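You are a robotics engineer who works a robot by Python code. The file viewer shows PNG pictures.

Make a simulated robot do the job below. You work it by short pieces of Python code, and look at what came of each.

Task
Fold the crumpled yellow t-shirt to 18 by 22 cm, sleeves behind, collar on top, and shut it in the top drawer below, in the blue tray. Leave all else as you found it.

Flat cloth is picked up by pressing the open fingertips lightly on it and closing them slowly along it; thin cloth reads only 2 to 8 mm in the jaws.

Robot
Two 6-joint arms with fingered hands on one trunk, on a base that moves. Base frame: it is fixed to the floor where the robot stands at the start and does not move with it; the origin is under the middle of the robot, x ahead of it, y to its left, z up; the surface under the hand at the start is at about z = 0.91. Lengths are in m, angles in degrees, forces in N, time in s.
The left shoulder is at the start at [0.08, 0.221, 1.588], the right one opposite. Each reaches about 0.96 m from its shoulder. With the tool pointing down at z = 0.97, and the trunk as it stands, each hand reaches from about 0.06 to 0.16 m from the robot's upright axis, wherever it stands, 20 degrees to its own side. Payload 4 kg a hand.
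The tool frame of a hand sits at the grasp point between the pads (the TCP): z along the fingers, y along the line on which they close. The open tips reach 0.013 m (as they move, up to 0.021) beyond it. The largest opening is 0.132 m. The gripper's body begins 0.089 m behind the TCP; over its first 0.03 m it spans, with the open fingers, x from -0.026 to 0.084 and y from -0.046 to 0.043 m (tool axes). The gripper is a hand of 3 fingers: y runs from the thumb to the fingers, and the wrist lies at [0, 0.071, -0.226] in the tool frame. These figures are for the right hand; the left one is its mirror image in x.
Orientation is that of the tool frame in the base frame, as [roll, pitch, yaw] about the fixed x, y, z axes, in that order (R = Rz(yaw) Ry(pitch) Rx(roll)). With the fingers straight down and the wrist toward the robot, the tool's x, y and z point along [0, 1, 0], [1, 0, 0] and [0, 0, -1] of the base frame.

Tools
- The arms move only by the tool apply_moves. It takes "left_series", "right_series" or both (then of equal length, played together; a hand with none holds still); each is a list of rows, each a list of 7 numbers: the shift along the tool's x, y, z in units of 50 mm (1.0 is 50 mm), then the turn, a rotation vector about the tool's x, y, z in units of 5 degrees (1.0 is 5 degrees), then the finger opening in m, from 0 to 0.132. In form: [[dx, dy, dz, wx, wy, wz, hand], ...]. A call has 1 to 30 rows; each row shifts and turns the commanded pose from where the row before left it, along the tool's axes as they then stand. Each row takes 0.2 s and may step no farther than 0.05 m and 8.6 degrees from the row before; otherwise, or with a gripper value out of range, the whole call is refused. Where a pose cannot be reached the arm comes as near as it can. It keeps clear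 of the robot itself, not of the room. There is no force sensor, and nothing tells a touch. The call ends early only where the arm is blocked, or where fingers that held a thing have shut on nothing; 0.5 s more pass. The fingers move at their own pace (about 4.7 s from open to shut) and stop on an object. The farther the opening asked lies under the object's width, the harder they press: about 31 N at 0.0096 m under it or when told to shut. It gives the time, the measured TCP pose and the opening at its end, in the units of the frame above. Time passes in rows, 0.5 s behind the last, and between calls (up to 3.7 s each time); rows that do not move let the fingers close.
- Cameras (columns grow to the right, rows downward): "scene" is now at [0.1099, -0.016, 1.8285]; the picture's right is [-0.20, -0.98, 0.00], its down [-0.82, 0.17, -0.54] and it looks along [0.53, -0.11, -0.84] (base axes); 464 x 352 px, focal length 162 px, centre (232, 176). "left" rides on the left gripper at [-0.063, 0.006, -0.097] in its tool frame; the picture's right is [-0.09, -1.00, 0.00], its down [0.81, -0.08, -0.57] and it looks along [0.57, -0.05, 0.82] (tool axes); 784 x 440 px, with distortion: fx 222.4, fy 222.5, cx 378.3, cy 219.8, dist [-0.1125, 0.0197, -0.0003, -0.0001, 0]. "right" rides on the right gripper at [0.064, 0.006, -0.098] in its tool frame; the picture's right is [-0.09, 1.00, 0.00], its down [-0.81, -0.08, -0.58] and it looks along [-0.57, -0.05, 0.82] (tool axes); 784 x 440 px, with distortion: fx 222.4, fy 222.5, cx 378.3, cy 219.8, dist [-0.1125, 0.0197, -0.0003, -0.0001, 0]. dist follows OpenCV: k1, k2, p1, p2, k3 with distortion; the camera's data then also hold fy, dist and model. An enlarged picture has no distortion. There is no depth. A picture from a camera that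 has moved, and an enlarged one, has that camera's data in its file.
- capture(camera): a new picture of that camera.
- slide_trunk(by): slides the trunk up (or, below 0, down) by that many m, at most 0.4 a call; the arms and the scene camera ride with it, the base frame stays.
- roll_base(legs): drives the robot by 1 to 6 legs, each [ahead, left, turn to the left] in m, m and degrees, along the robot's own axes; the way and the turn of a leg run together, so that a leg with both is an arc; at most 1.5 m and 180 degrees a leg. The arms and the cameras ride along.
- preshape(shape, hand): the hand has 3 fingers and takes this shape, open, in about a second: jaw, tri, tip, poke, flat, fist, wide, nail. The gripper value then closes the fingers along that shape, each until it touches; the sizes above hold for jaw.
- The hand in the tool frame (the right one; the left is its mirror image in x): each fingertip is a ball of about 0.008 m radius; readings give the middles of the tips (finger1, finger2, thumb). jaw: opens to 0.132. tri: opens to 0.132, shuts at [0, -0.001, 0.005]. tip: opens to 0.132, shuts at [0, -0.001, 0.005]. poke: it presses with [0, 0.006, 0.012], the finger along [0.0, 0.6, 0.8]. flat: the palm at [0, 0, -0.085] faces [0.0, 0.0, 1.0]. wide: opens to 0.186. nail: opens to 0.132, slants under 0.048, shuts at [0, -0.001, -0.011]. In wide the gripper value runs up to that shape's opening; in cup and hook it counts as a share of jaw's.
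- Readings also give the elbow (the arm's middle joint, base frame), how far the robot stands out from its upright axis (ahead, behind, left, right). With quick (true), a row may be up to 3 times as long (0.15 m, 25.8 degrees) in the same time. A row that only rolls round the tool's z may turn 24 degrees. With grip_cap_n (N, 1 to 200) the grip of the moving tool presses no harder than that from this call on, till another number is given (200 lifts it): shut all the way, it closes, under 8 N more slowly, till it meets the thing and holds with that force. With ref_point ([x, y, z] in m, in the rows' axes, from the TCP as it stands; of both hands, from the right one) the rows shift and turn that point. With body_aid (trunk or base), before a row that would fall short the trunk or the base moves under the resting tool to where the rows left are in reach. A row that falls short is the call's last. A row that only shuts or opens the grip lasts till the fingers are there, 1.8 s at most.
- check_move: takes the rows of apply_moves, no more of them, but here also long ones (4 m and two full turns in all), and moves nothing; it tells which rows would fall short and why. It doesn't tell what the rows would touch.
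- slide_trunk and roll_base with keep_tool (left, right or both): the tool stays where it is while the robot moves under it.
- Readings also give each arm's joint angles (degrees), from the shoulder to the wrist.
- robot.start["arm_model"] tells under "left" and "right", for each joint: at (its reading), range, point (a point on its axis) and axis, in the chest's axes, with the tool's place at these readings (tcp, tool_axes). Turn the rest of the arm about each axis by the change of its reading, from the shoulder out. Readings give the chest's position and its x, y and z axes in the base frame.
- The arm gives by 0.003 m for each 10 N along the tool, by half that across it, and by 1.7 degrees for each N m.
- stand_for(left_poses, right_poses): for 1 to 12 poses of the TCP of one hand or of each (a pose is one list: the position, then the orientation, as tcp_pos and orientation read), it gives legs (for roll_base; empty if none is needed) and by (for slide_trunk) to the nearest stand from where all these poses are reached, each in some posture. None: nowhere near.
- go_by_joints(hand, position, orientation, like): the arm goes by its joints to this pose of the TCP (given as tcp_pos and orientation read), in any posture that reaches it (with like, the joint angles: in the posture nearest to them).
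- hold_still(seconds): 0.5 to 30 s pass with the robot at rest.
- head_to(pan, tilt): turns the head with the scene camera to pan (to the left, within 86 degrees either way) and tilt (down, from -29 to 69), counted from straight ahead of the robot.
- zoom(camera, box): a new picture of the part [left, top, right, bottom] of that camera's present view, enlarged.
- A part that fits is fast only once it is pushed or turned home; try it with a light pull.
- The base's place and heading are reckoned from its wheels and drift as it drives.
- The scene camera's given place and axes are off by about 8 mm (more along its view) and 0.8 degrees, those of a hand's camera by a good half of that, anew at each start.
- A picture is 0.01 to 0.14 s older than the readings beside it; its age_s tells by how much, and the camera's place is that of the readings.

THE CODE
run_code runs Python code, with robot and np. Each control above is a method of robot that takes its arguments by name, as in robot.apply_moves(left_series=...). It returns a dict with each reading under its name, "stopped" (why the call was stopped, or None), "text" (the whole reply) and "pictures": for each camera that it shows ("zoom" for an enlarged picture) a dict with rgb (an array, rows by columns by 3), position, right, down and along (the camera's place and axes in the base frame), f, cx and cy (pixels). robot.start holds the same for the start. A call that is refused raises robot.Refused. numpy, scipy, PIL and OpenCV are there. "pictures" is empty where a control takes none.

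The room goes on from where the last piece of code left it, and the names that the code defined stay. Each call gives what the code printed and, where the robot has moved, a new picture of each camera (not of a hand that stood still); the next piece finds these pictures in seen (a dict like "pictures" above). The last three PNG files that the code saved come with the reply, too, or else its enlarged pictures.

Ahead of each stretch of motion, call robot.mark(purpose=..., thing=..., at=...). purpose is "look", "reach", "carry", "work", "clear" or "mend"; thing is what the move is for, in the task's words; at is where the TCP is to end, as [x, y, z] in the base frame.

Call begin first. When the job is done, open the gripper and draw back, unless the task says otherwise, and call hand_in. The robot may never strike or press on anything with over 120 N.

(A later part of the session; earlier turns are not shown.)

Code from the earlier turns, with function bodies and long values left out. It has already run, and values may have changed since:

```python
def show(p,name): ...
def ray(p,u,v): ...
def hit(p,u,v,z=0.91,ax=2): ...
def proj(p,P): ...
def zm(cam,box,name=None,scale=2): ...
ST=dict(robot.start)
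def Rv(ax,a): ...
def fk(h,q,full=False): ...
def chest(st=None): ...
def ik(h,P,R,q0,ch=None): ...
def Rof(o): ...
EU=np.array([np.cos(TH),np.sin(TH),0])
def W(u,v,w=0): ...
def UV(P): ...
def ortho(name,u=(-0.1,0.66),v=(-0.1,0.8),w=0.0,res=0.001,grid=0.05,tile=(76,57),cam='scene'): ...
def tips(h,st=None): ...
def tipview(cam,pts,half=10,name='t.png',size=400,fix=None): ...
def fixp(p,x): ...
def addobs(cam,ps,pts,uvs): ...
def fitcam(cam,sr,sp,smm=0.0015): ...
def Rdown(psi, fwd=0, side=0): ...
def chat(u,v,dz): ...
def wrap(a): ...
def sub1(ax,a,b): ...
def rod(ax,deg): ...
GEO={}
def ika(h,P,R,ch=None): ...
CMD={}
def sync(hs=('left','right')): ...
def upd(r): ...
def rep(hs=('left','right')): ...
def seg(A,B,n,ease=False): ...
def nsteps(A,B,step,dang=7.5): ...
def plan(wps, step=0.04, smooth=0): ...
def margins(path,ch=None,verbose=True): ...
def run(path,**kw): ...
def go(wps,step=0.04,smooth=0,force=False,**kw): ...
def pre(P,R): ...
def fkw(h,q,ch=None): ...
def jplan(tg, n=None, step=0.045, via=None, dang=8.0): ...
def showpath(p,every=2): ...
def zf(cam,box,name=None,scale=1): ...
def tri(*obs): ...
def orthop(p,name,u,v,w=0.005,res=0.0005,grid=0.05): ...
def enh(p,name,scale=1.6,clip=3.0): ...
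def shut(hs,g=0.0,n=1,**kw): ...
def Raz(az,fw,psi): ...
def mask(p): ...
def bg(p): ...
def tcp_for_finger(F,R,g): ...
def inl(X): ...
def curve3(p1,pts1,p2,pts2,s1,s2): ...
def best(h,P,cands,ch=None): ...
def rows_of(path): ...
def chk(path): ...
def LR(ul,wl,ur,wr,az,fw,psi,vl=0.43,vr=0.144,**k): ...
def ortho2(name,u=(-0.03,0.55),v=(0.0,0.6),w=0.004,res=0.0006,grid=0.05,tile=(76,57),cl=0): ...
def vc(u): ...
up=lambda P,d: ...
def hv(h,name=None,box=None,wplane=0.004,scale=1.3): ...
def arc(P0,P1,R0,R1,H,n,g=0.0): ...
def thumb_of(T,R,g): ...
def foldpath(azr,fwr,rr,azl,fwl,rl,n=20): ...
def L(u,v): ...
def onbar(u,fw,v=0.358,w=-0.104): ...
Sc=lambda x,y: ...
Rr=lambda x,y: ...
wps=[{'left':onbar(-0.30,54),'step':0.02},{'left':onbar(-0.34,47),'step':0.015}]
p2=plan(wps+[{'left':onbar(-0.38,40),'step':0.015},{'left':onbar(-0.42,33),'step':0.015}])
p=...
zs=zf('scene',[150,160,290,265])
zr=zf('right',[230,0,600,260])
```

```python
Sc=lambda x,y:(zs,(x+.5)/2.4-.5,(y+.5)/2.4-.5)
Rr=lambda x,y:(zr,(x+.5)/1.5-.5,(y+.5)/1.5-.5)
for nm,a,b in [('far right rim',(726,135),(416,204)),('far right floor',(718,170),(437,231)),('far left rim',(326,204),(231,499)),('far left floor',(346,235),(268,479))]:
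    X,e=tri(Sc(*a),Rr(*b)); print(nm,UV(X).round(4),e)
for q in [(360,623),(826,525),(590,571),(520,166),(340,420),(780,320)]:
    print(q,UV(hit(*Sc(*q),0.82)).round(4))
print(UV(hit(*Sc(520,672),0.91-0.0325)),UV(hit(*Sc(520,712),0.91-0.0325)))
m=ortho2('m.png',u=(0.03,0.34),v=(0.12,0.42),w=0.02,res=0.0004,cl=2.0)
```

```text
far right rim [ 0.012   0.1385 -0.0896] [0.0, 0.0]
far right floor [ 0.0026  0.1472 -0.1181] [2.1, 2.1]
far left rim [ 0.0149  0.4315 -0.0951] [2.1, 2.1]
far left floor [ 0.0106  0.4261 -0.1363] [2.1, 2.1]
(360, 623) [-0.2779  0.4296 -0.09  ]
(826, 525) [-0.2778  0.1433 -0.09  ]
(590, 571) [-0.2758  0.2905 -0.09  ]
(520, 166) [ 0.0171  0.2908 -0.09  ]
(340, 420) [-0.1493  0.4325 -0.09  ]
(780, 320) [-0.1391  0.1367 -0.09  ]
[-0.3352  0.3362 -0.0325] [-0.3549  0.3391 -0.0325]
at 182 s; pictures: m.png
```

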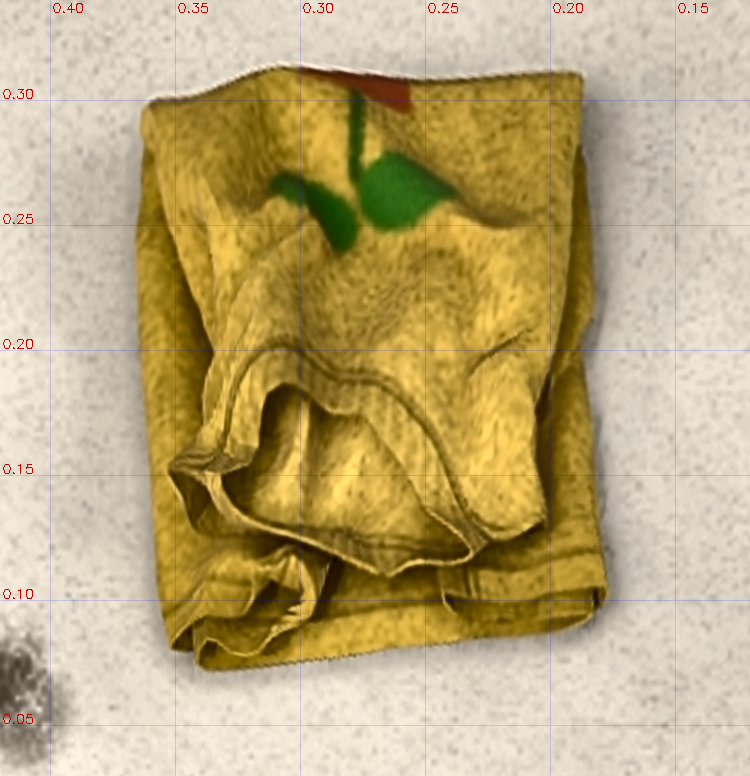

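```python
def RR(fw,az=25): return Raz(az,fw,-180)
def RL(fw,az=22): return Raz(-az,fw,180)
for nm,u_,w_,fw in [('pick',0.125,0.015,12),('pick2',0.145,0.015,25),('lift',0.15,0.19,5),('over',-0.04,0.19,5),('touch',-0.04,0.03,5),('mid',-0.13,-0.04,15),('laid',-0.18,-0.125,22),('open',-0.21,-0.125,12)]:
    a=ika('right',W(u_,0.222,w_),RR(fw))[0]; b=ika('left',W(u_,0.332,w_),RL(fw))[0]
    print(nm,a[0].round(),round(a[1]),b[0].round(),round(b[1]))
Pl,Rl_=CMD['left']
back=Pl-Rl_@np.array([0,0,0.04])
HR=W(0.105,0.205,0.075); HL=W(0.105,0.345,0.075)
wps=[{'left':(Pl,Rl_,0.036),'n':1},{'left':(back,Rl_,0.036),'step':0.02},
     {'left':(W(-0.41,0.37,0.0),Raz(0,30,15),0.04)},
     {'left':(W(-0.25,0.39,0.10),Rdown(60,15,-5),0.06)},
     {'left':(HL,RL(12),0.085),'right':(HR,RR(12),0.07)}]
p=plan(wps,0.04,smooth=0); margins(p); print(len(p['left']))
print(chk({h:p[h][:30] for h in p}))
```

```text
pick [-11.  26.   0.  84.  13. -60. 164.] 8 [-15.  27.   0.  83.   6. -58. 172.] 0
pick2 [ -9.  22.   0.  85.  21. -45. 158.] 14 [-14.  22.   0.  85.  11. -43. 169.] 3
lift [-11.  46.   0.  83.  10. -85. 169.] 3 [-15.  46.   0.  82.   5. -84. 174.] -2
over [ -16.   25.    0.  124.    7. -105.  175.] -3 [ -21.   26.    0.  123.    0. -103.  180.] -8
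touch [-16.   8.   0. 115.   7. -79. 172.] 0 [-21.  10.   0. 113.   0. -78. 180.] -8
mid [-20. -15.   0. 123.   5. -54. 174.] -2 [ -28.  -13.    0.  122.   -6.  -54. -173.] -1
laid [-24. -27.   0. 115.   2. -26. 178.] -6 [ -35.  -24.    0.  113.  -23.  -30. -153.] 19
open [ -28.  -26.    0.  118.   -3.  -41. -176.] -4 [ -37.  -23.    0.  116.  -17.  -44. -158.] 14
left 27 margins 19 16 14 8 3 -2 -4 -5 -6 -6 -9 -11 -11 -7 -3 2 6 11 15 20 24 28 25 19 13 6 -1 | max dq 13 end q [-14.  27.   0.  94.   6. -69. 173.]
right 27 margins 15 15 15 15 15 15 15 15 15 15 15 15 15 16 18 20 23 23 21 20 18 16 14 12 10 8 6 | max dq 4 end q [ -9.  26.   0.  95.  13. -70. 166.]
27
(False, 'left hand would fall short: row 6, 7, 8, 9, 10, 11, 12, 13, 23, 24 (row 6: joint 3 at its end (1 is at the shoulder); short by 0.015 m and 3.0 degrees; another posture of the arm reaches the last pose; with body_aid the robot looks for a place from which the rows are in reach)\nright hand would fall short: row 24 (row 24: the arm would meet the other arm; short by 0.009 m and 1.0 degrees; another posture of the arm reaches the last pose; with body_aid the robot looks for a place from which the rows are in reach)\nleft fingertips at the last pose, as now bent (base frame): [[0.678, -0.012, 0.983], [0.666, -0.033, 0.984], [0.674, -0.024, 0.986]]\nright fingertips at the last pose, as now bent (base frame): [[0.636, -0.181, 0.974], [0.628, -0.158, 0.974], [0.684, -0.152, 0.988]]')
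at 182 s; pictures: scene
```

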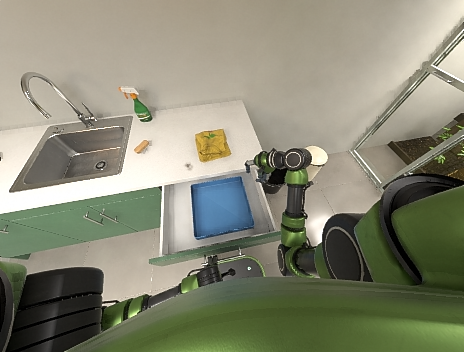

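```python
print(GEO['left']['rg'],GEO['right']['rg'])
ch0=chest()
for az in (33,38,45):
  print('az',az)
  for nm,u_,w_,fw in [('pick',0.125,0.015,12),('pick2',0.145,0.015,25),('lift',0.15,0.19,5),('over',-0.04,0.19,5),('over15',-0.04,0.19,15),('touch',-0.04,0.03,5),('mid',-0.13,-0.04,15),('laid',-0.18,-0.125,22),('open',-0.21,-0.125,12)]:
    a=ika('right',W(u_,0.222,w_),RR(fw,az))[0]; b=ika('left',W(u_,0.332,w_),RL(fw,az))[0]
    print(' ',nm,a[0].round(),round(a[1]),b[0].round(),round(b[1]))
def probe(tg,via=None):
    p=jplan(tg,via=via)
    # long rows allowed for check: keep <=30
    n=len(next(iter(p.values())))
    if n>30:
        idx=np.linspace(0,n-1,30).round().astype(int); p={h:[p[h][i] for i in idx] for h in p}
    return p
```

```text
[[-107.  107.]
 [ -66.  124.]
 [   0.    0.]
 [   2.  147.]
 [-164.  164.]
 [-115.  115.]
 [-172.  172.]] [[-107.  107.]
 [ -66.  124.]
 [   0.    0.]
 [   2.  147.]
 [-164.  164.]
 [-115.  115.]
 [-172.  172.]]
az 33
  pick [ -9.  27.   0.  82.  21. -62. 154.] 18 [-13.  28.   0.  81.  18. -60. 158.] 14
  pick2 [ -7.  23.   0.  84.  32. -49. 146.] 26 [-10.  24.   0.  83.  28. -47. 150.] 22
  lift [-10.  46.   0.  82.  16. -86. 162.] 10 [-13.  47.   0.  81.  14. -85. 164.] 8
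  over [ -14.   25.    0.  124.   14. -105.  170.] 2 [ -19.   26.    0.  122.   10. -104.  173.] -1
  over15 [-13.  19.   0. 130.  17. -95. 169.] 3 [-18.  20.   0. 128.  12. -94. 172.] 0
  touch [-14.   9.   0. 114.  13. -80. 164.] 8 [-19.  10.   0. 113.  10. -79. 168.] 4
  mid [-16. -14.   0. 123.  17. -56. 161.] 11 [-23. -13.   0. 122.  10. -55. 169.] 3
  laid [-18. -26.   0. 115.  27. -30. 149.] 23 [-27. -24.   0. 113.  10. -28. 168.] 4
  open [-23. -26.   0. 118.  12. -42. 165.] 7 [-31. -23.   0. 117.   1. -41. 178.] -6
az 38
  pick [ -8.  28.   0.  81.  26. -64. 148.] 24 [-12.  28.   0.  80.  23. -62. 152.] 20
  pick2 [ -6.  24.   0.  82.  38. -52. 139.] 33 [ -9.  24.   0.  81.  35. -49. 143.] 29
  lift [ -9.  47.   0.  81.  20. -87. 157.] 15 [-12.  47.   0.  80.  18. -85. 160.] 12
  over [ -13.   25.    0.  123.   18. -106.  167.] 5 [ -18.   26.    0.  122.   14. -104.  169.] 3
  over15 [-11.  20.   0. 129.  22. -96. 166.] 6 [-16.  20.   0. 128.  18. -95. 169.] 3
  touch [-13.   9.   0. 114.  18. -81. 159.] 13 [-18.  10.   0. 112.  14. -80. 163.] 9
  mid [-14. -14.   0. 122.  23. -58. 153.] 19 [-21. -12.   0. 121.  16. -56. 161.] 11
  laid [-15. -25.   0. 114.  38. -35. 136.] 33 [-24. -24.   0. 113.  25. -30. 152.] 20
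  open [-21. -25.   0. 118.  20. -44. 154.] 18 [-29. -23.   0. 117.  10. -42. 167.] 5
az 45
  pick [ -7.  29.   0.  79.  32. -67. 140.] 32 [-10.  30.   0.  78.  30. -65. 144.] 28
  pick2 [ -4.  26.   0.  79.  46. -57. 130.] 42 [ -7.  26.   0.  79.  43. -54. 133.] 39
  lift [ -8.  47.   0.  80.  25. -89. 151.] 21 [-11.  48.   0.  78.  23. -87. 154.] 18
  over [ -12.   26.    0.  122.   24. -107.  162.] 8 [ -17.   27.    0.  121.   20. -105.  165.] 7
  over15 [ -9.  20.   0. 127.  29. -98. 161.] 11 [-14.  21.   0. 126.  25. -96. 164.] 8
  touch [-12.  10.   0. 113.  23. -83. 152.] 20 [-17.  11.   0. 111.  20. -82. 156.] 16
  mid [-12. -13.   0. 121.  31. -63. 144.] 26 [-18. -11.   0. 120.  25. -60. 151.] 21
  laid [-11. -24.   0. 113.  47. -43. 124.] 34 [-20. -23.   0. 112.  39. -37. 135.] 35
  open [-17. -24.   0. 117.  30. -48. 141.] 30 [-26. -23.   0. 116.  21. -45. 153.] 19
at 182 s; pictures: none, as the robot has not moved
```

```python
AZR,AZL=44,40
def RR(fw,az=None): return Raz(AZR if az is None else az,fw,-180)
def RL(fw,az=None): return Raz(-(AZL if az is None else az),fw,180)
HR=W(0.112,0.190,0.07); HL=W(0.118,0.355,0.07)
wps=[{'left':(Pl,Rl_,0.036),'n':1},{'left':(back,Rl_,0.036),'step':0.02},
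     {'left':(W(-0.405,0.35,0.0),Rdown(0,5),0.036)},
     {'left':(W(-0.27,0.35,0.045),Rdown(30,0),0.05)},
     {'left':(W(-0.05,0.375,0.085),Rdown(100,3,-6),0.07),'right':(W(0.0,0.14,0.09),RR(15,47),0.06)},
     {'left':(HL,RL(12),0.08),'right':(HR,RR(12),0.075)}]
p=plan(wps,0.04,smooth=0); margins(p); print(len(p['left']))
print(chk({h:p[h][:30] for h in p}))
for P,R,g in p['left'][:14]:
    T=[UV(P+R@np.array(t)) for t in ([0,g/2+0.008,0.005],[0,-g/2-0.0095,0.004],[0,0.048,-0.045],[0,0.043,-0.1])]
    print(UV(P).round(3),[t[[0,2]].round(3) for t in T])
```

```text
left 29 margins 19 16 14 10 3 -6 -15 -23 -25 -26 -27 -27 -26 -23 -20 -17 -14 -10 -6 -3 1 5 10 15 21 26 30 26 21 | max dq 10 end q [ -9.  30.   0.  88.  25. -72. 151.]
right 29 margins 15 15 15 15 15 15 15 15 15 15 15 15 15 16 18 19 21 23 25 26 26 27 28 29 29 28 28 28 28 | max dq 5 end q [ -4.  29.   0.  89.  32. -76. 144.]
29
(False, 'left hand would fall short: row 6, 7, 8, 9, 10, 11, 12, 13 (row 6: joint 5 at its end (1 is at the shoulder); short by 0.01 m and 4.0 degrees; another posture of the arm reaches the last pose; with body_aid the robot looks for a place from which the rows are in reach)\nleft fingertips at the last pose, as now bent (base frame): [[0.694, -0.006, 0.978], [0.677, -0.022, 0.979], [0.687, -0.016, 0.981]]\nright fingertips at the last pose, as now bent (base frame): [[0.649, -0.202, 0.969], [0.634, -0.183, 0.969], [0.685, -0.159, 0.983]]')
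[-0.393  0.358 -0.113] [array([-0.37 , -0.101]), array([-0.412, -0.133]), array([-0.383, -0.048]), array([-0.421, -0.007])]
[-0.406  0.358 -0.097] [array([-0.382, -0.085]), array([-0.425, -0.117]), array([-0.395, -0.032]), array([-0.433,  0.008])]
[-0.418  0.358 -0.081] [array([-0.394, -0.069]), array([-0.437, -0.101]), array([-0.408, -0.016]), array([-0.446,  0.024])]
[-0.415  0.356 -0.065] [array([-0.39 , -0.056]), array([-0.437, -0.083]), array([-0.398, -0.001]), array([-0.431,  0.043])]
[-0.413  0.355 -0.049] [array([-0.387, -0.042]), array([-0.436, -0.064]), array([-0.388,  0.012]), array([-0.416,  0.06 ])]
[-0.41   0.353 -0.032] [array([-0.384, -0.029]), array([-0.435, -0.045]), array([-0.379,  0.025]), array([-0.401,  0.076])]
[-0.408  0.352 -0.016] [array([-0.381, -0.016]), array([-0.434, -0.026]), array([-0.37 ,  0.038]), array([-0.386,  0.09 ])]
[-0.405  0.35   0.   ] [array([-0.379, -0.003]), array([-0.432, -0.006]), array([-0.361,  0.049]), array([-0.371,  0.103])]
[-0.378  0.35   0.009] [array([-0.35 ,  0.006]), array([-0.406,  0.003]), array([-0.334,  0.057]), array([-0.342,  0.112])]
[-0.351  0.35   0.018] [array([-0.323,  0.015]), array([-0.38 ,  0.012]), array([-0.306,  0.065]), array([-0.314,  0.12 ])]
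[-0.324  0.35   0.027] [array([-0.295,  0.023]), array([-0.354,  0.022]), array([-0.28 ,  0.074]), array([-0.287,  0.128])]
[-0.297  0.35   0.036] [array([-0.268,  0.032]), array([-0.327,  0.031]), array([-0.254,  0.082]), array([-0.259,  0.137])]
[-0.27   0.35   0.045] [array([-0.241,  0.04 ]), array([-0.3  ,  0.041]), array([-0.228,  0.09 ]), array([-0.233,  0.145])]
[-0.248  0.352  0.049] [array([-0.221,  0.044]), array([-0.276,  0.045]), array([-0.21 ,  0.094]), array([-0.214,  0.149])]
at 182 s; pictures: scene
```

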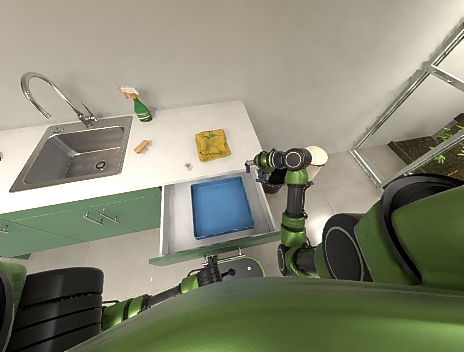

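```python
c,C=chest(); ch1=(c+np.array([0,0,0.11]),C)
for nm,u_,w_,fw in [('pick',0.125,0.015,12),('pick2',0.145,0.015,25),('lift',0.15,0.19,5),('over',-0.04,0.19,5),('over15',-0.04,0.19,15),('touch',-0.04,0.03,5),('mid',-0.13,-0.04,15),('laid',-0.18,-0.125,22),('open',-0.21,-0.125,12)]:
    a=ika('right',W(u_,0.222,w_),RR(fw),ch1)[0]; b=ika('left',W(u_,0.332,w_),RL(fw),ch1)[0]
    print(' ',nm,a[0].round(),round(a[1]),b[0].round(),round(b[1]))
for u_,f_ in [(-0.4,38),(-0.3,45),(-0.1,50),(0,50),(0,66)]:
    b=ika('left',*onbar(u_,f_)[:2],ch1)[0]; print(u_,f_,b[0].round(),round(b[1]))
```

```text
pick [ -7.  28.   0.  63.  37. -52. 130.] 42 [-11.  28.   0.  63.  31. -47. 139.] 33
  pick2 [ -4.  26.   0.  61.  57. -44. 113.] 59 [ -9.  25.   0.  62.  51. -37. 121.] 51
  lift [ -8.  40.   0.  74.  25. -76. 147.] 25 [-12.  40.   0.  74.  20. -73. 154.] 18
  over [-12.  14.   0. 117.  22. -91. 156.] 16 [-18.  14.   0. 116.  16. -88. 163.] 9
  over15 [ -9.   8.   0. 121.  28. -81. 153.] 19 [-15.   8.   0. 121.  20. -78. 161.] 11
  touch [-12.   5.   0. 100.  24. -66. 146.] 26 [-18.   5.   0.  99.  17. -63. 156.] 16
  mid [-12. -14.   0. 104.  37. -46. 133.] 39 [-20. -13.   0. 104.  25. -40. 149.] 23
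  laid [-12. -20.   0.  91.  66. -31. 100.] 46 [-23. -19.   0.  91.  55. -18. 118.] 47
  open [-18. -21.   0.  96.  40. -33. 128.] 44 [-28. -20.   0.  95.  22. -26. 153.] 19
-0.4 38 [-80. -31.   0. 107.   2. -76.  80.] 27
-0.3 45 [-57. -27.   0. 103.  -4. -74.  59.] 39
-0.1 50 [-29.  -6.   0.  85.  -5. -70.  31.] 45
0 50 [-22.   8.   0.  69.  -4. -68.  24.] 47
0 66 [-25.   3.   0.  67. -15. -48.  33.] 65
at 182 s; pictures: none, as the robot has not moved
```

```python
robot.mark(purpose='clear',thing='top drawer',at=list(map(float,back+np.array([0,0,0.11]))))
shut('left',0.036)
go([{'left':(back,Rl_,0.036),'step':0.02}])
pl=zf('left',[150,60,600,380]); enh(pl,'l.png',1.2,2.0)
zs=zf('scene',[150,160,290,280]); enh(zs,'zs.png',2.0,2.0)
```

```text
t 183.1 stopped None
left uvw [-0.3949  0.3584 -0.1122] err [-1.6476  0.5577  0.4681] ang 0.3 open 0.0355 q [-81.7, -35.1, 0.0, 128.0, 1.9, -93.1, 82.3]
   tips [[-0.0127, 0.0239, 0.0051], [0.0116, 0.025, 0.0044], [-0.0001, -0.0264, 0.0038]] w [-0.1014 -0.1003 -0.1315]
left 2 margins 16 14 | max dq 5 end q [-88. -35.   0. 133.   2. -98.  89.]
t 184.1 stopped None
left uvw [-0.4183  0.3581 -0.0811] err [-0.4561  0.1835  0.0477] ang 0.3 open 0.0376 q [-90.4, -35.4, 0.0, 133.4, 1.9, -97.8, 91.2]
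   tips [[-0.0124, 0.0275, 0.0051], [0.0112, 0.027, 0.0047], [-0.0001, -0.0264, 0.0038]] w [-0.0681 -0.0682 -0.1003]
at 184 s; pictures: scene, left, l.png, zs.png
```

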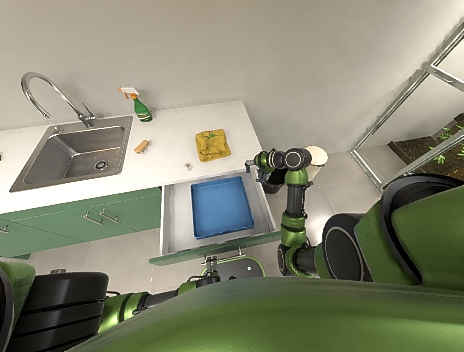

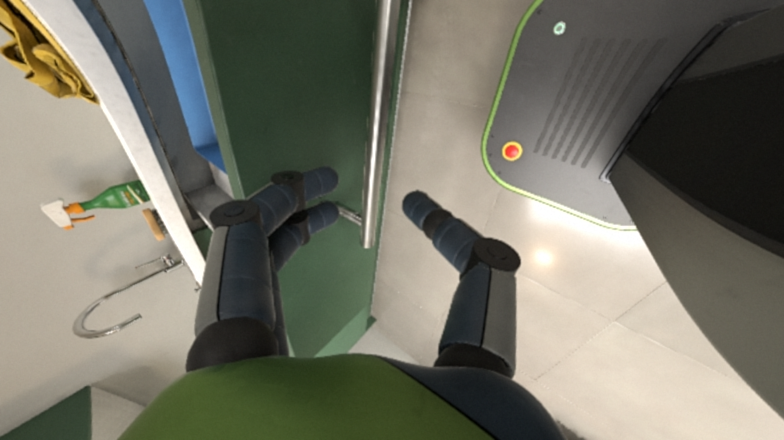

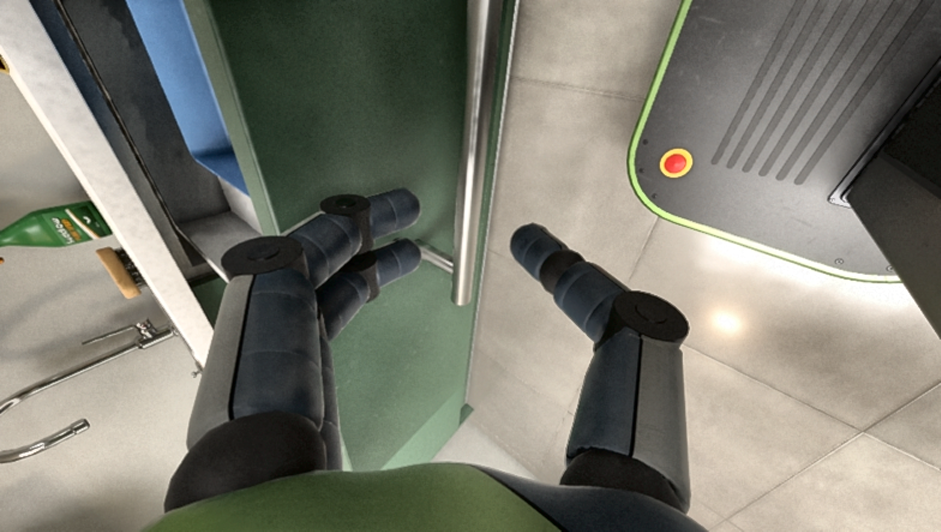

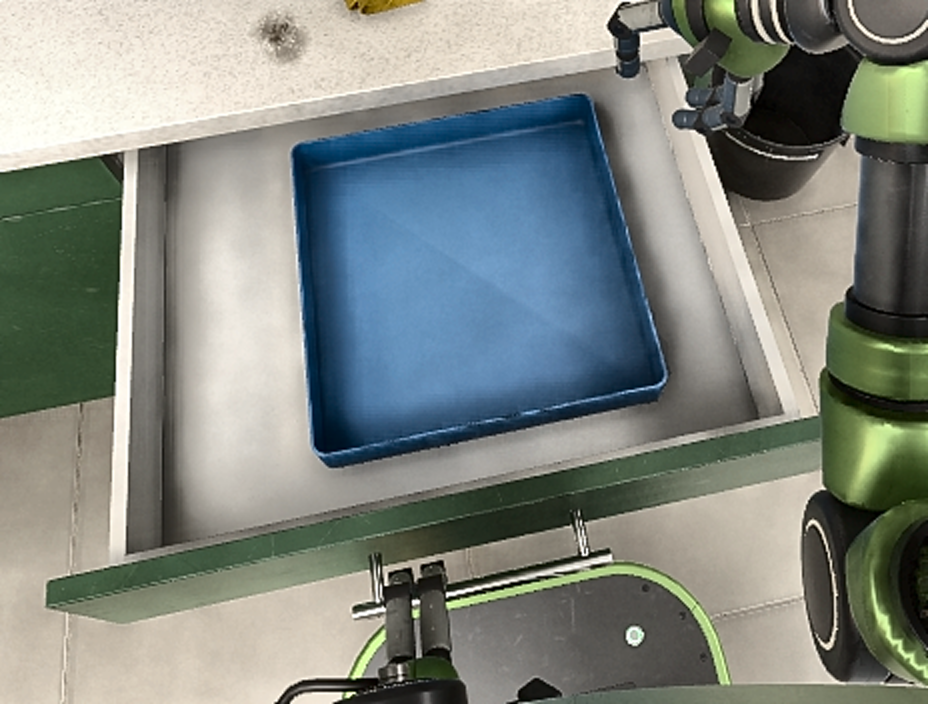

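```python
upd(robot.slide_trunk(by=0.11)); sync(); rep(); print(UV(chest()[0]))
HR=W(0.112,0.190,0.07); HL=W(0.118,0.355,0.07)
p=jplan({'left':(HL,RL(12),0.08),'right':(HR,RR(12),0.075)},via={'left':(W(-0.16,0.40,0.085),Rdown(70,18,-5))})
margins(p); print(chk({h:p[h][:30] for h in p}))
for (P,R,g),(P2,R2,g2) in zip(p['left'],p['right']):
    T=[UV(P+R@np.array(t)) for t in ([0,g/2+0.008,0.005],[0,-g/2-0.0095,0.004])]
    print(UV(P).round(3),[round(t[2],3) for t in T],UV(P2).round(3))
```

```text
t 186.1 stopped None
left uvw [-0.4182  0.3588  0.0287] err [0. 0. 0.] ang 0.0 open 0.0371 q [-90.3, -35.5, 0.0, 133.4, 2.0, -97.8, 91.1]
   tips [[-0.0123, 0.0258, 0.0048], [0.0117, 0.0258, 0.0057], [-0.0001, -0.0264, 0.0038]] w [0.0408 0.0401 0.0095]
right uvw [-0.107   0.1146  0.2044] err [0. 0. 0.] ang 0.0 open 0.0382 q [11.8, -0.4, 0.0, 133.1, 48.7, -93.5, 139.6]
   tips [[0.0115, 0.0276, 0.0057], [-0.0124, 0.0277, 0.0055], [0.0008, -0.029, 0.0042]] w [0.1903 0.1905 0.2095]
[-0.5804  0.2959  0.5677]
left 20 margins 13 12 11 10 8 8 8 8 9 11 14 17 20 24 28 33 39 45 37 29 | max dq 10 end q [ -9.  26.   0.  75.  29. -57. 143.]
right 20 margins 17 19 22 24 27 30 32 33 35 35 35 36 36 36 36 37 37 37 38 38 | max dq 3 end q [ -4.  25.   0.  76.  35. -62. 134.]
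(True, 'every row is in reach\nleft fingertips at the last pose, as now bent (base frame): [[0.677, 0.009, 0.97], [0.659, -0.007, 0.97], [0.703, -0.036, 0.982]]\nright fingertips at the last pose, as now bent (base frame): [[0.649, -0.202, 0.969], [0.634, -0.183, 0.969], [0.685, -0.159, 0.983]]')
[-0.41   0.357  0.032] [np.float64(0.042), np.float64(0.013)] [-0.096  0.116  0.199]
[-0.399  0.353  0.036] [np.float64(0.044), np.float64(0.018)] [-0.085  0.118  0.194]
[-0.383  0.348  0.041] [np.float64(0.048), np.float64(0.026)] [-0.073  0.12   0.188]
[-0.362  0.344  0.048] [np.float64(0.053), np.float64(0.034)] [-0.061  0.122  0.182]
[-0.336  0.343  0.055] [np.float64(0.059), np.float64(0.043)] [-0.048  0.124  0.175]
[-0.306  0.345  0.063] [np.float64(0.065), np.float64(0.052)] [-0.035  0.127  0.168]
[-0.271  0.352  0.07 ] [np.float64(0.07), np.float64(0.061)] [-0.021  0.13   0.16 ]
[-0.236  0.364  0.076] [np.float64(0.075), np.float64(0.068)] [-0.008  0.134  0.153]
[-0.2    0.379  0.081] [np.float64(0.079), np.float64(0.075)] [0.005 0.138 0.145]
[-0.166  0.397  0.085] [np.float64(0.081), np.float64(0.08)] [0.018 0.142 0.137]
[-0.133  0.415  0.087] [np.float64(0.082), np.float64(0.083)] [0.03  0.146 0.13 ]
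[-0.104  0.43   0.087] [np.float64(0.081), np.float64(0.085)] [0.041 0.151 0.123]
[-0.072  0.445  0.086] [np.float64(0.079), np.float64(0.086)] [0.052 0.155 0.116]
[-0.044  0.455  0.085] [np.float64(0.076), np.float64(0.085)] [0.062 0.16  0.109]
[-0.016  0.459  0.082] [np.float64(0.072), np.float64(0.084)] [0.071 0.165 0.102]
[0.013 0.457 0.08 ] [np.float64(0.068), np.float64(0.082)] [0.08  0.169 0.095]
[0.041 0.447 0.077] [np.float64(0.064), np.float64(0.08)] [0.089 0.174 0.089]
[0.071 0.425 0.073] [np.float64(0.06), np.float64(0.078)] [0.098 0.18  0.082]
[0.097 0.394 0.071] [np.float64(0.057), np.float64(0.077)] [0.105 0.185 0.076]
[0.118 0.355 0.07 ] [np.float64(0.055), np.float64(0.076)] [0.112 0.19  0.07 ]
at 186 s; pictures: scene, right, left
```

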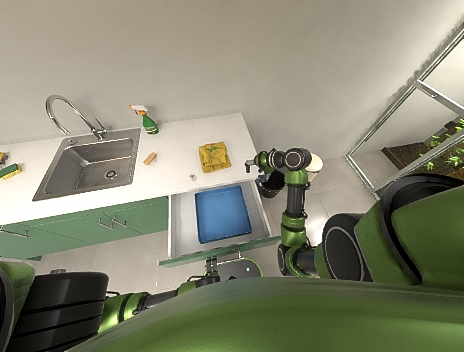

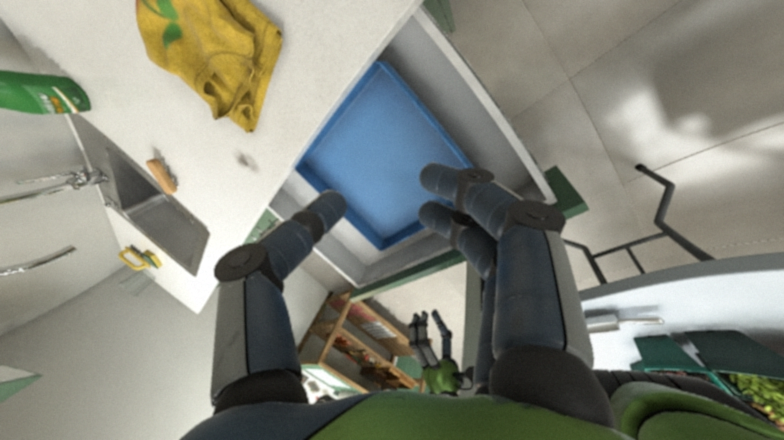

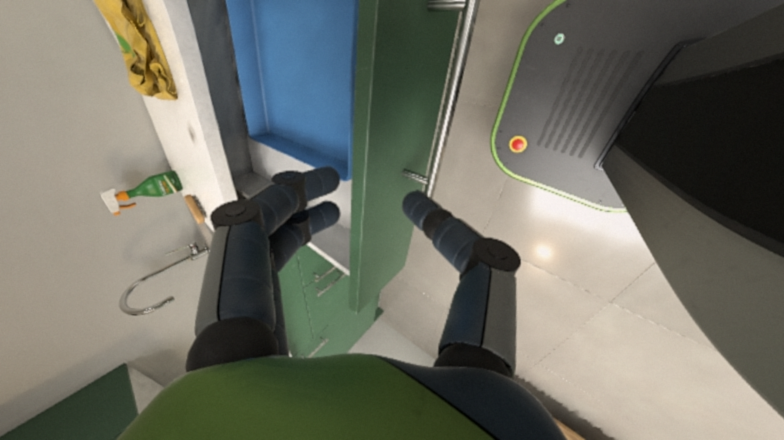

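```python
zs=zf('scene',[185,175,265,255]); enh(zs,'zs.png',2.4,3.0)
zr=zf('right',[270,40,500,290]); enh(zr,'zr.png',2.0,3.0); print(zr['rgb'].shape)
```

```text
(443, 784, 3)
at 186 s; pictures: zs.png, zr.png
```

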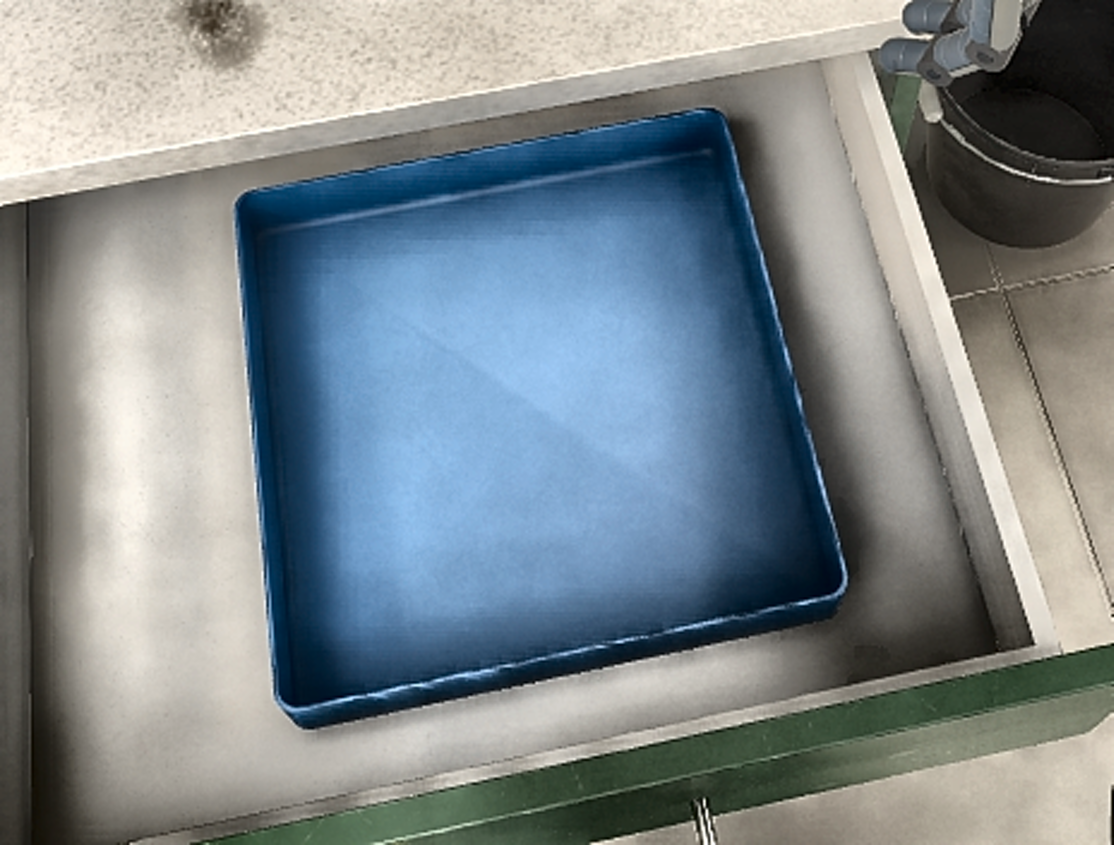

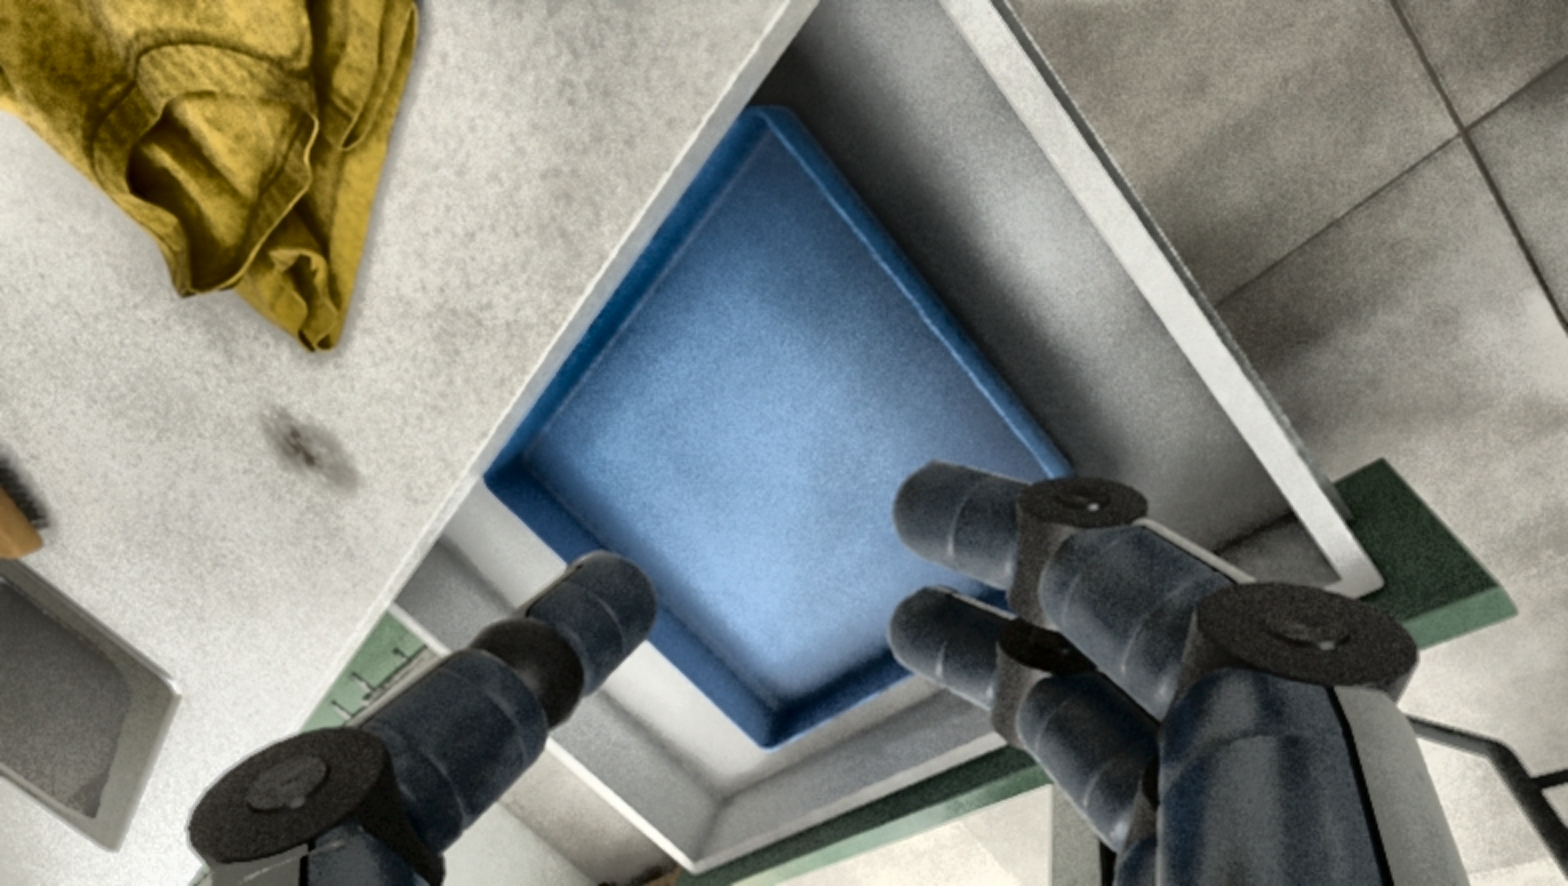

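```python
Sc=lambda x,y:(zs,(x+.5)/2.4-.5,(y+.5)/2.4-.5)
Rr=lambda x,y:(zr,(x+.5)/2.0-.5,(y+.5)/2.0-.5)
def hitplane(obs,ax,val):
    o,d=ray(*obs); a=UV(o); b=UV(o+d)-a; t=(val-a[ax])/b[ax]; return a+t*b
for nm,a,b in [('far right rim',(718,112),(757,108)),('far left rim',(238,197),(486,478)),('near left rim',(283,705),(767,747)),('far left floor',(260,236),(527,458))]:
    X,e=tri(Sc(*a),Rr(*b)); print(nm,UV(X).round(4),e)
print('far wall base scene',hitplane(Sc(500,193),0,0.012), hitplane(Sc(500,193),0,0.008))
print('far wall base right',hitplane(Rr(650,297),0,0.012), hitplane(Rr(650,297),0,0.008))
print('left wall base right',hitplane(Rr(680,617),1,0.429), hitplane(Rr(680,617),1,0.425))
print('near outer bottom',hitplane(Sc(570,676),0,-0.277),hitplane(Sc(570,676),0,-0.274), UV(hit(*Sc(570,650),0.82)))
print('drawer floor corner',tri(Sc(997,650),Rr(1290,515)), UV(tri(Sc(997,650),Rr(1290,515))[0]))
```

```text
far right rim [ 0.0134  0.1392 -0.0952] [1.7, 1.7]
far left rim [ 0.0142  0.4318 -0.0951] [2.6, 2.6]
near left rim [-0.277   0.43   -0.0947] [3.4, 3.4]
far left floor [ 0.0086  0.4277 -0.1376] [1.9, 1.9]
far wall base scene [ 0.012   0.2793 -0.1426] [ 0.008   0.2793 -0.1348]
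far wall base right [ 0.012   0.2741 -0.1601] [ 0.008   0.2644 -0.1405]
left wall base right [-0.1596  0.429  -0.1348] [-0.1588  0.425  -0.1303]
near outer bottom [-0.277   0.2881 -0.1562] [-0.274   0.2881 -0.1706] [-0.2784  0.2855 -0.09  ]
drawer floor corner (array([ 0.222 , -0.2585,  0.7878]), [2.7, 2.7]) [-0.3173  0.0627 -0.1222]
at 186 s; pictures: none, as the robot has not moved
```

```python
p=jplan({'left':(HL,RL(12),0.08),'right':(HR,RR(12),0.075)},via={'left':(W(-0.16,0.40,0.085),Rdown(70,18,-5))})
# straighten the left hand's path in v
q=[]
for P,R,g in p['left']:
    a=UV(P); a[1]=0.355+(a[1]-0.355)*0.4; q.append((W(*a),R,g))
p['left']=q
ok=margins(p); c_=chk(p); print(c_)
if ok and c_[0]:
    robot.mark(purpose='reach',thing='folded yellow t-shirt',at=list(map(float,HL)))
    run(p); rep()
    pl=hv('left','l.png',box=[200,70,560,300],wplane=0.012,scale=1.5); pr=hv('right','r.png',box=[210,70,570,300],wplane=0.012,scale=1.5)
```

```text
left 20 margins 13 12 11 9 8 7 8 9 11 14 18 21 25 30 34 38 43 41 34 29 | max dq 10 end q [ -9.  26.   0.  75.  29. -57. 143.]
right 20 margins 17 19 22 24 27 30 32 33 35 35 35 36 36 36 36 37 37 37 38 38 | max dq 3 end q [ -4.  25.   0.  76.  35. -62. 134.]
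(True, 'every row is in reach\nleft fingertips at the last pose, as now bent (base frame): [[0.677, 0.009, 0.97], [0.659, -0.007, 0.97], [0.704, -0.036, 0.982]]\nright fingertips at the last pose, as now bent (base frame): [[0.649, -0.202, 0.969], [0.634, -0.183, 0.969], [0.685, -0.159, 0.983]]')
t 190.8 stopped None
left uvw [0.1184 0.3512 0.0702] err [ 0.0388 -3.8209  0.2   ] ang 0.2 open 0.0787 q [-9.5, 24.9, 0.0, 77.1, 28.1, -57.5, 144.0]
   tips [[-0.0111, 0.0469, 0.0049], [0.0121, 0.0463, 0.0051], [0.0001, -0.0492, 0.0042]] w [0.0558 0.0556 0.0762]
right uvw [0.1113 0.1904 0.0707] err [-0.6469  0.448   0.7   ] ang 0.2 open 0.0746 q [-4.0, 24.0, 0.0, 78.7, 35.1, -63.1, 134.9]
   tips [[0.0122, 0.0458, 0.0048], [-0.012, 0.0455, 0.0058], [-0.0006, -0.0464, 0.0041]] w [0.0564 0.0555 0.0764]
at 191 s; pictures: scene, right, left, l.png, r.png
```

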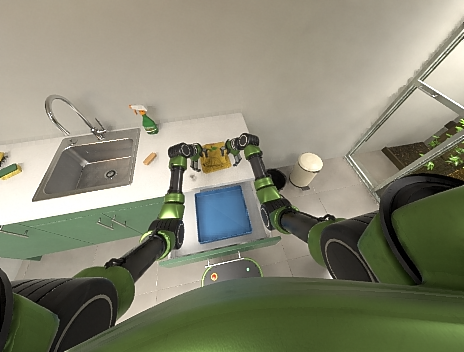

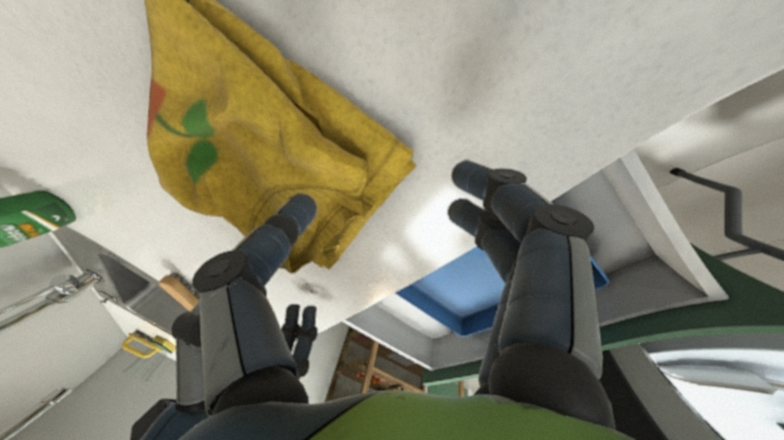

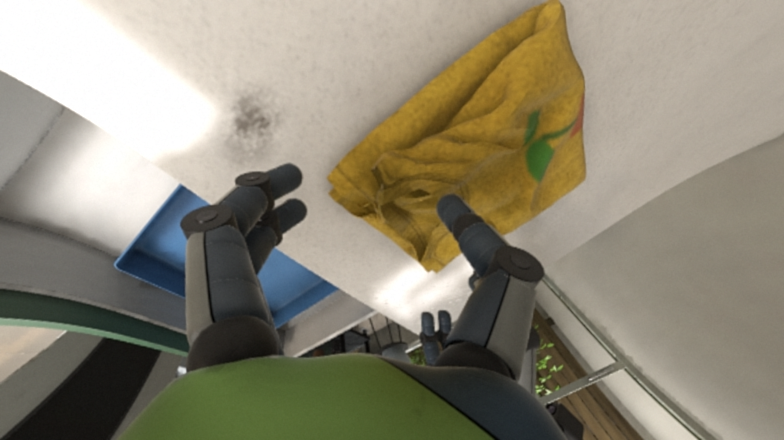

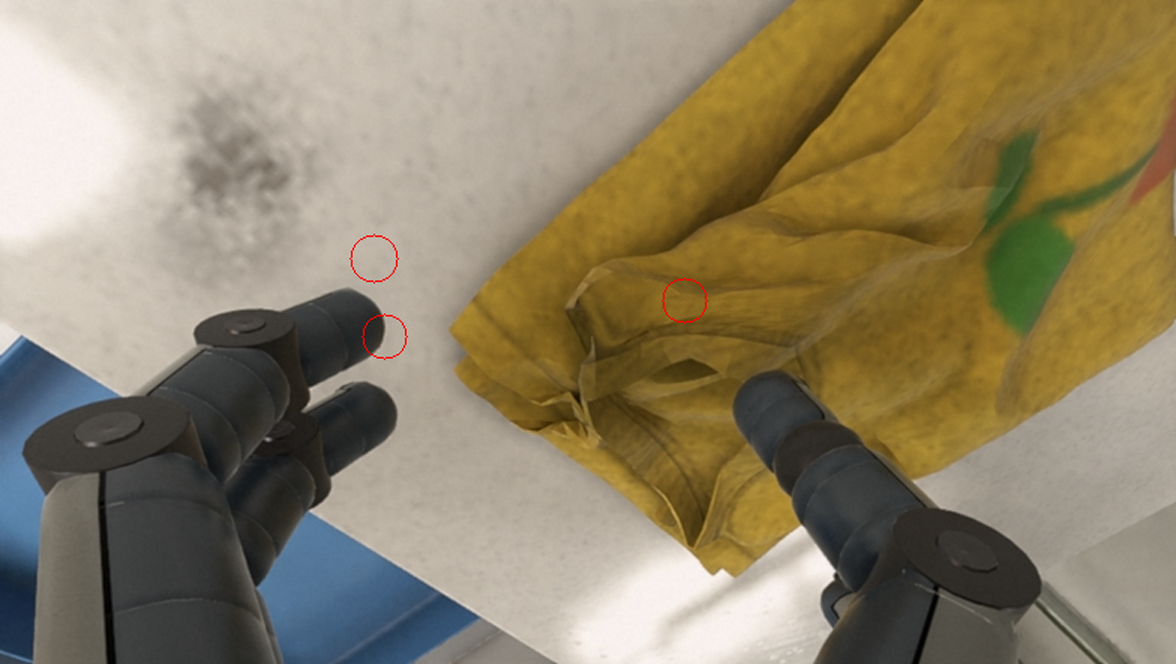

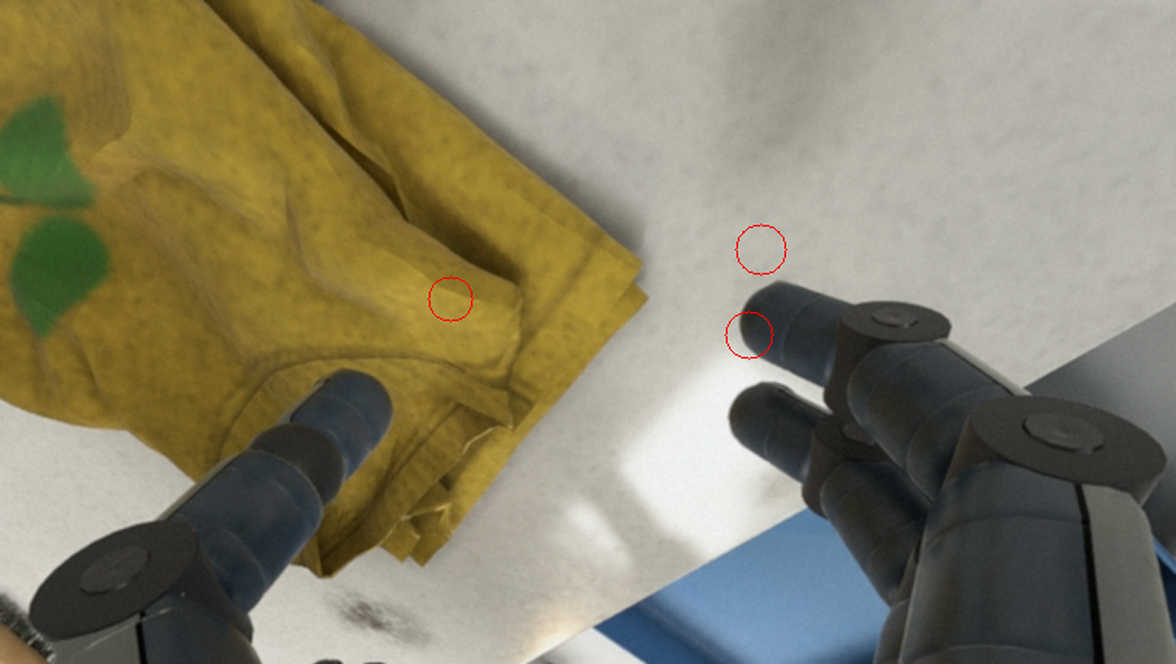

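```python
sync(); 
zs=zf('scene',[185,135,245,182]); enh(zs,'zs.png',2.4,2.0)
pl=zf('left',[290,110,500,280]); enh(pl,'l.png',1.5,3.0)
pr=zf('right',[260,110,470,280]); enh(pr,'r.png',1.5,3.0)
```

```text
at 191 s; pictures: zs.png, l.png, r.png
```

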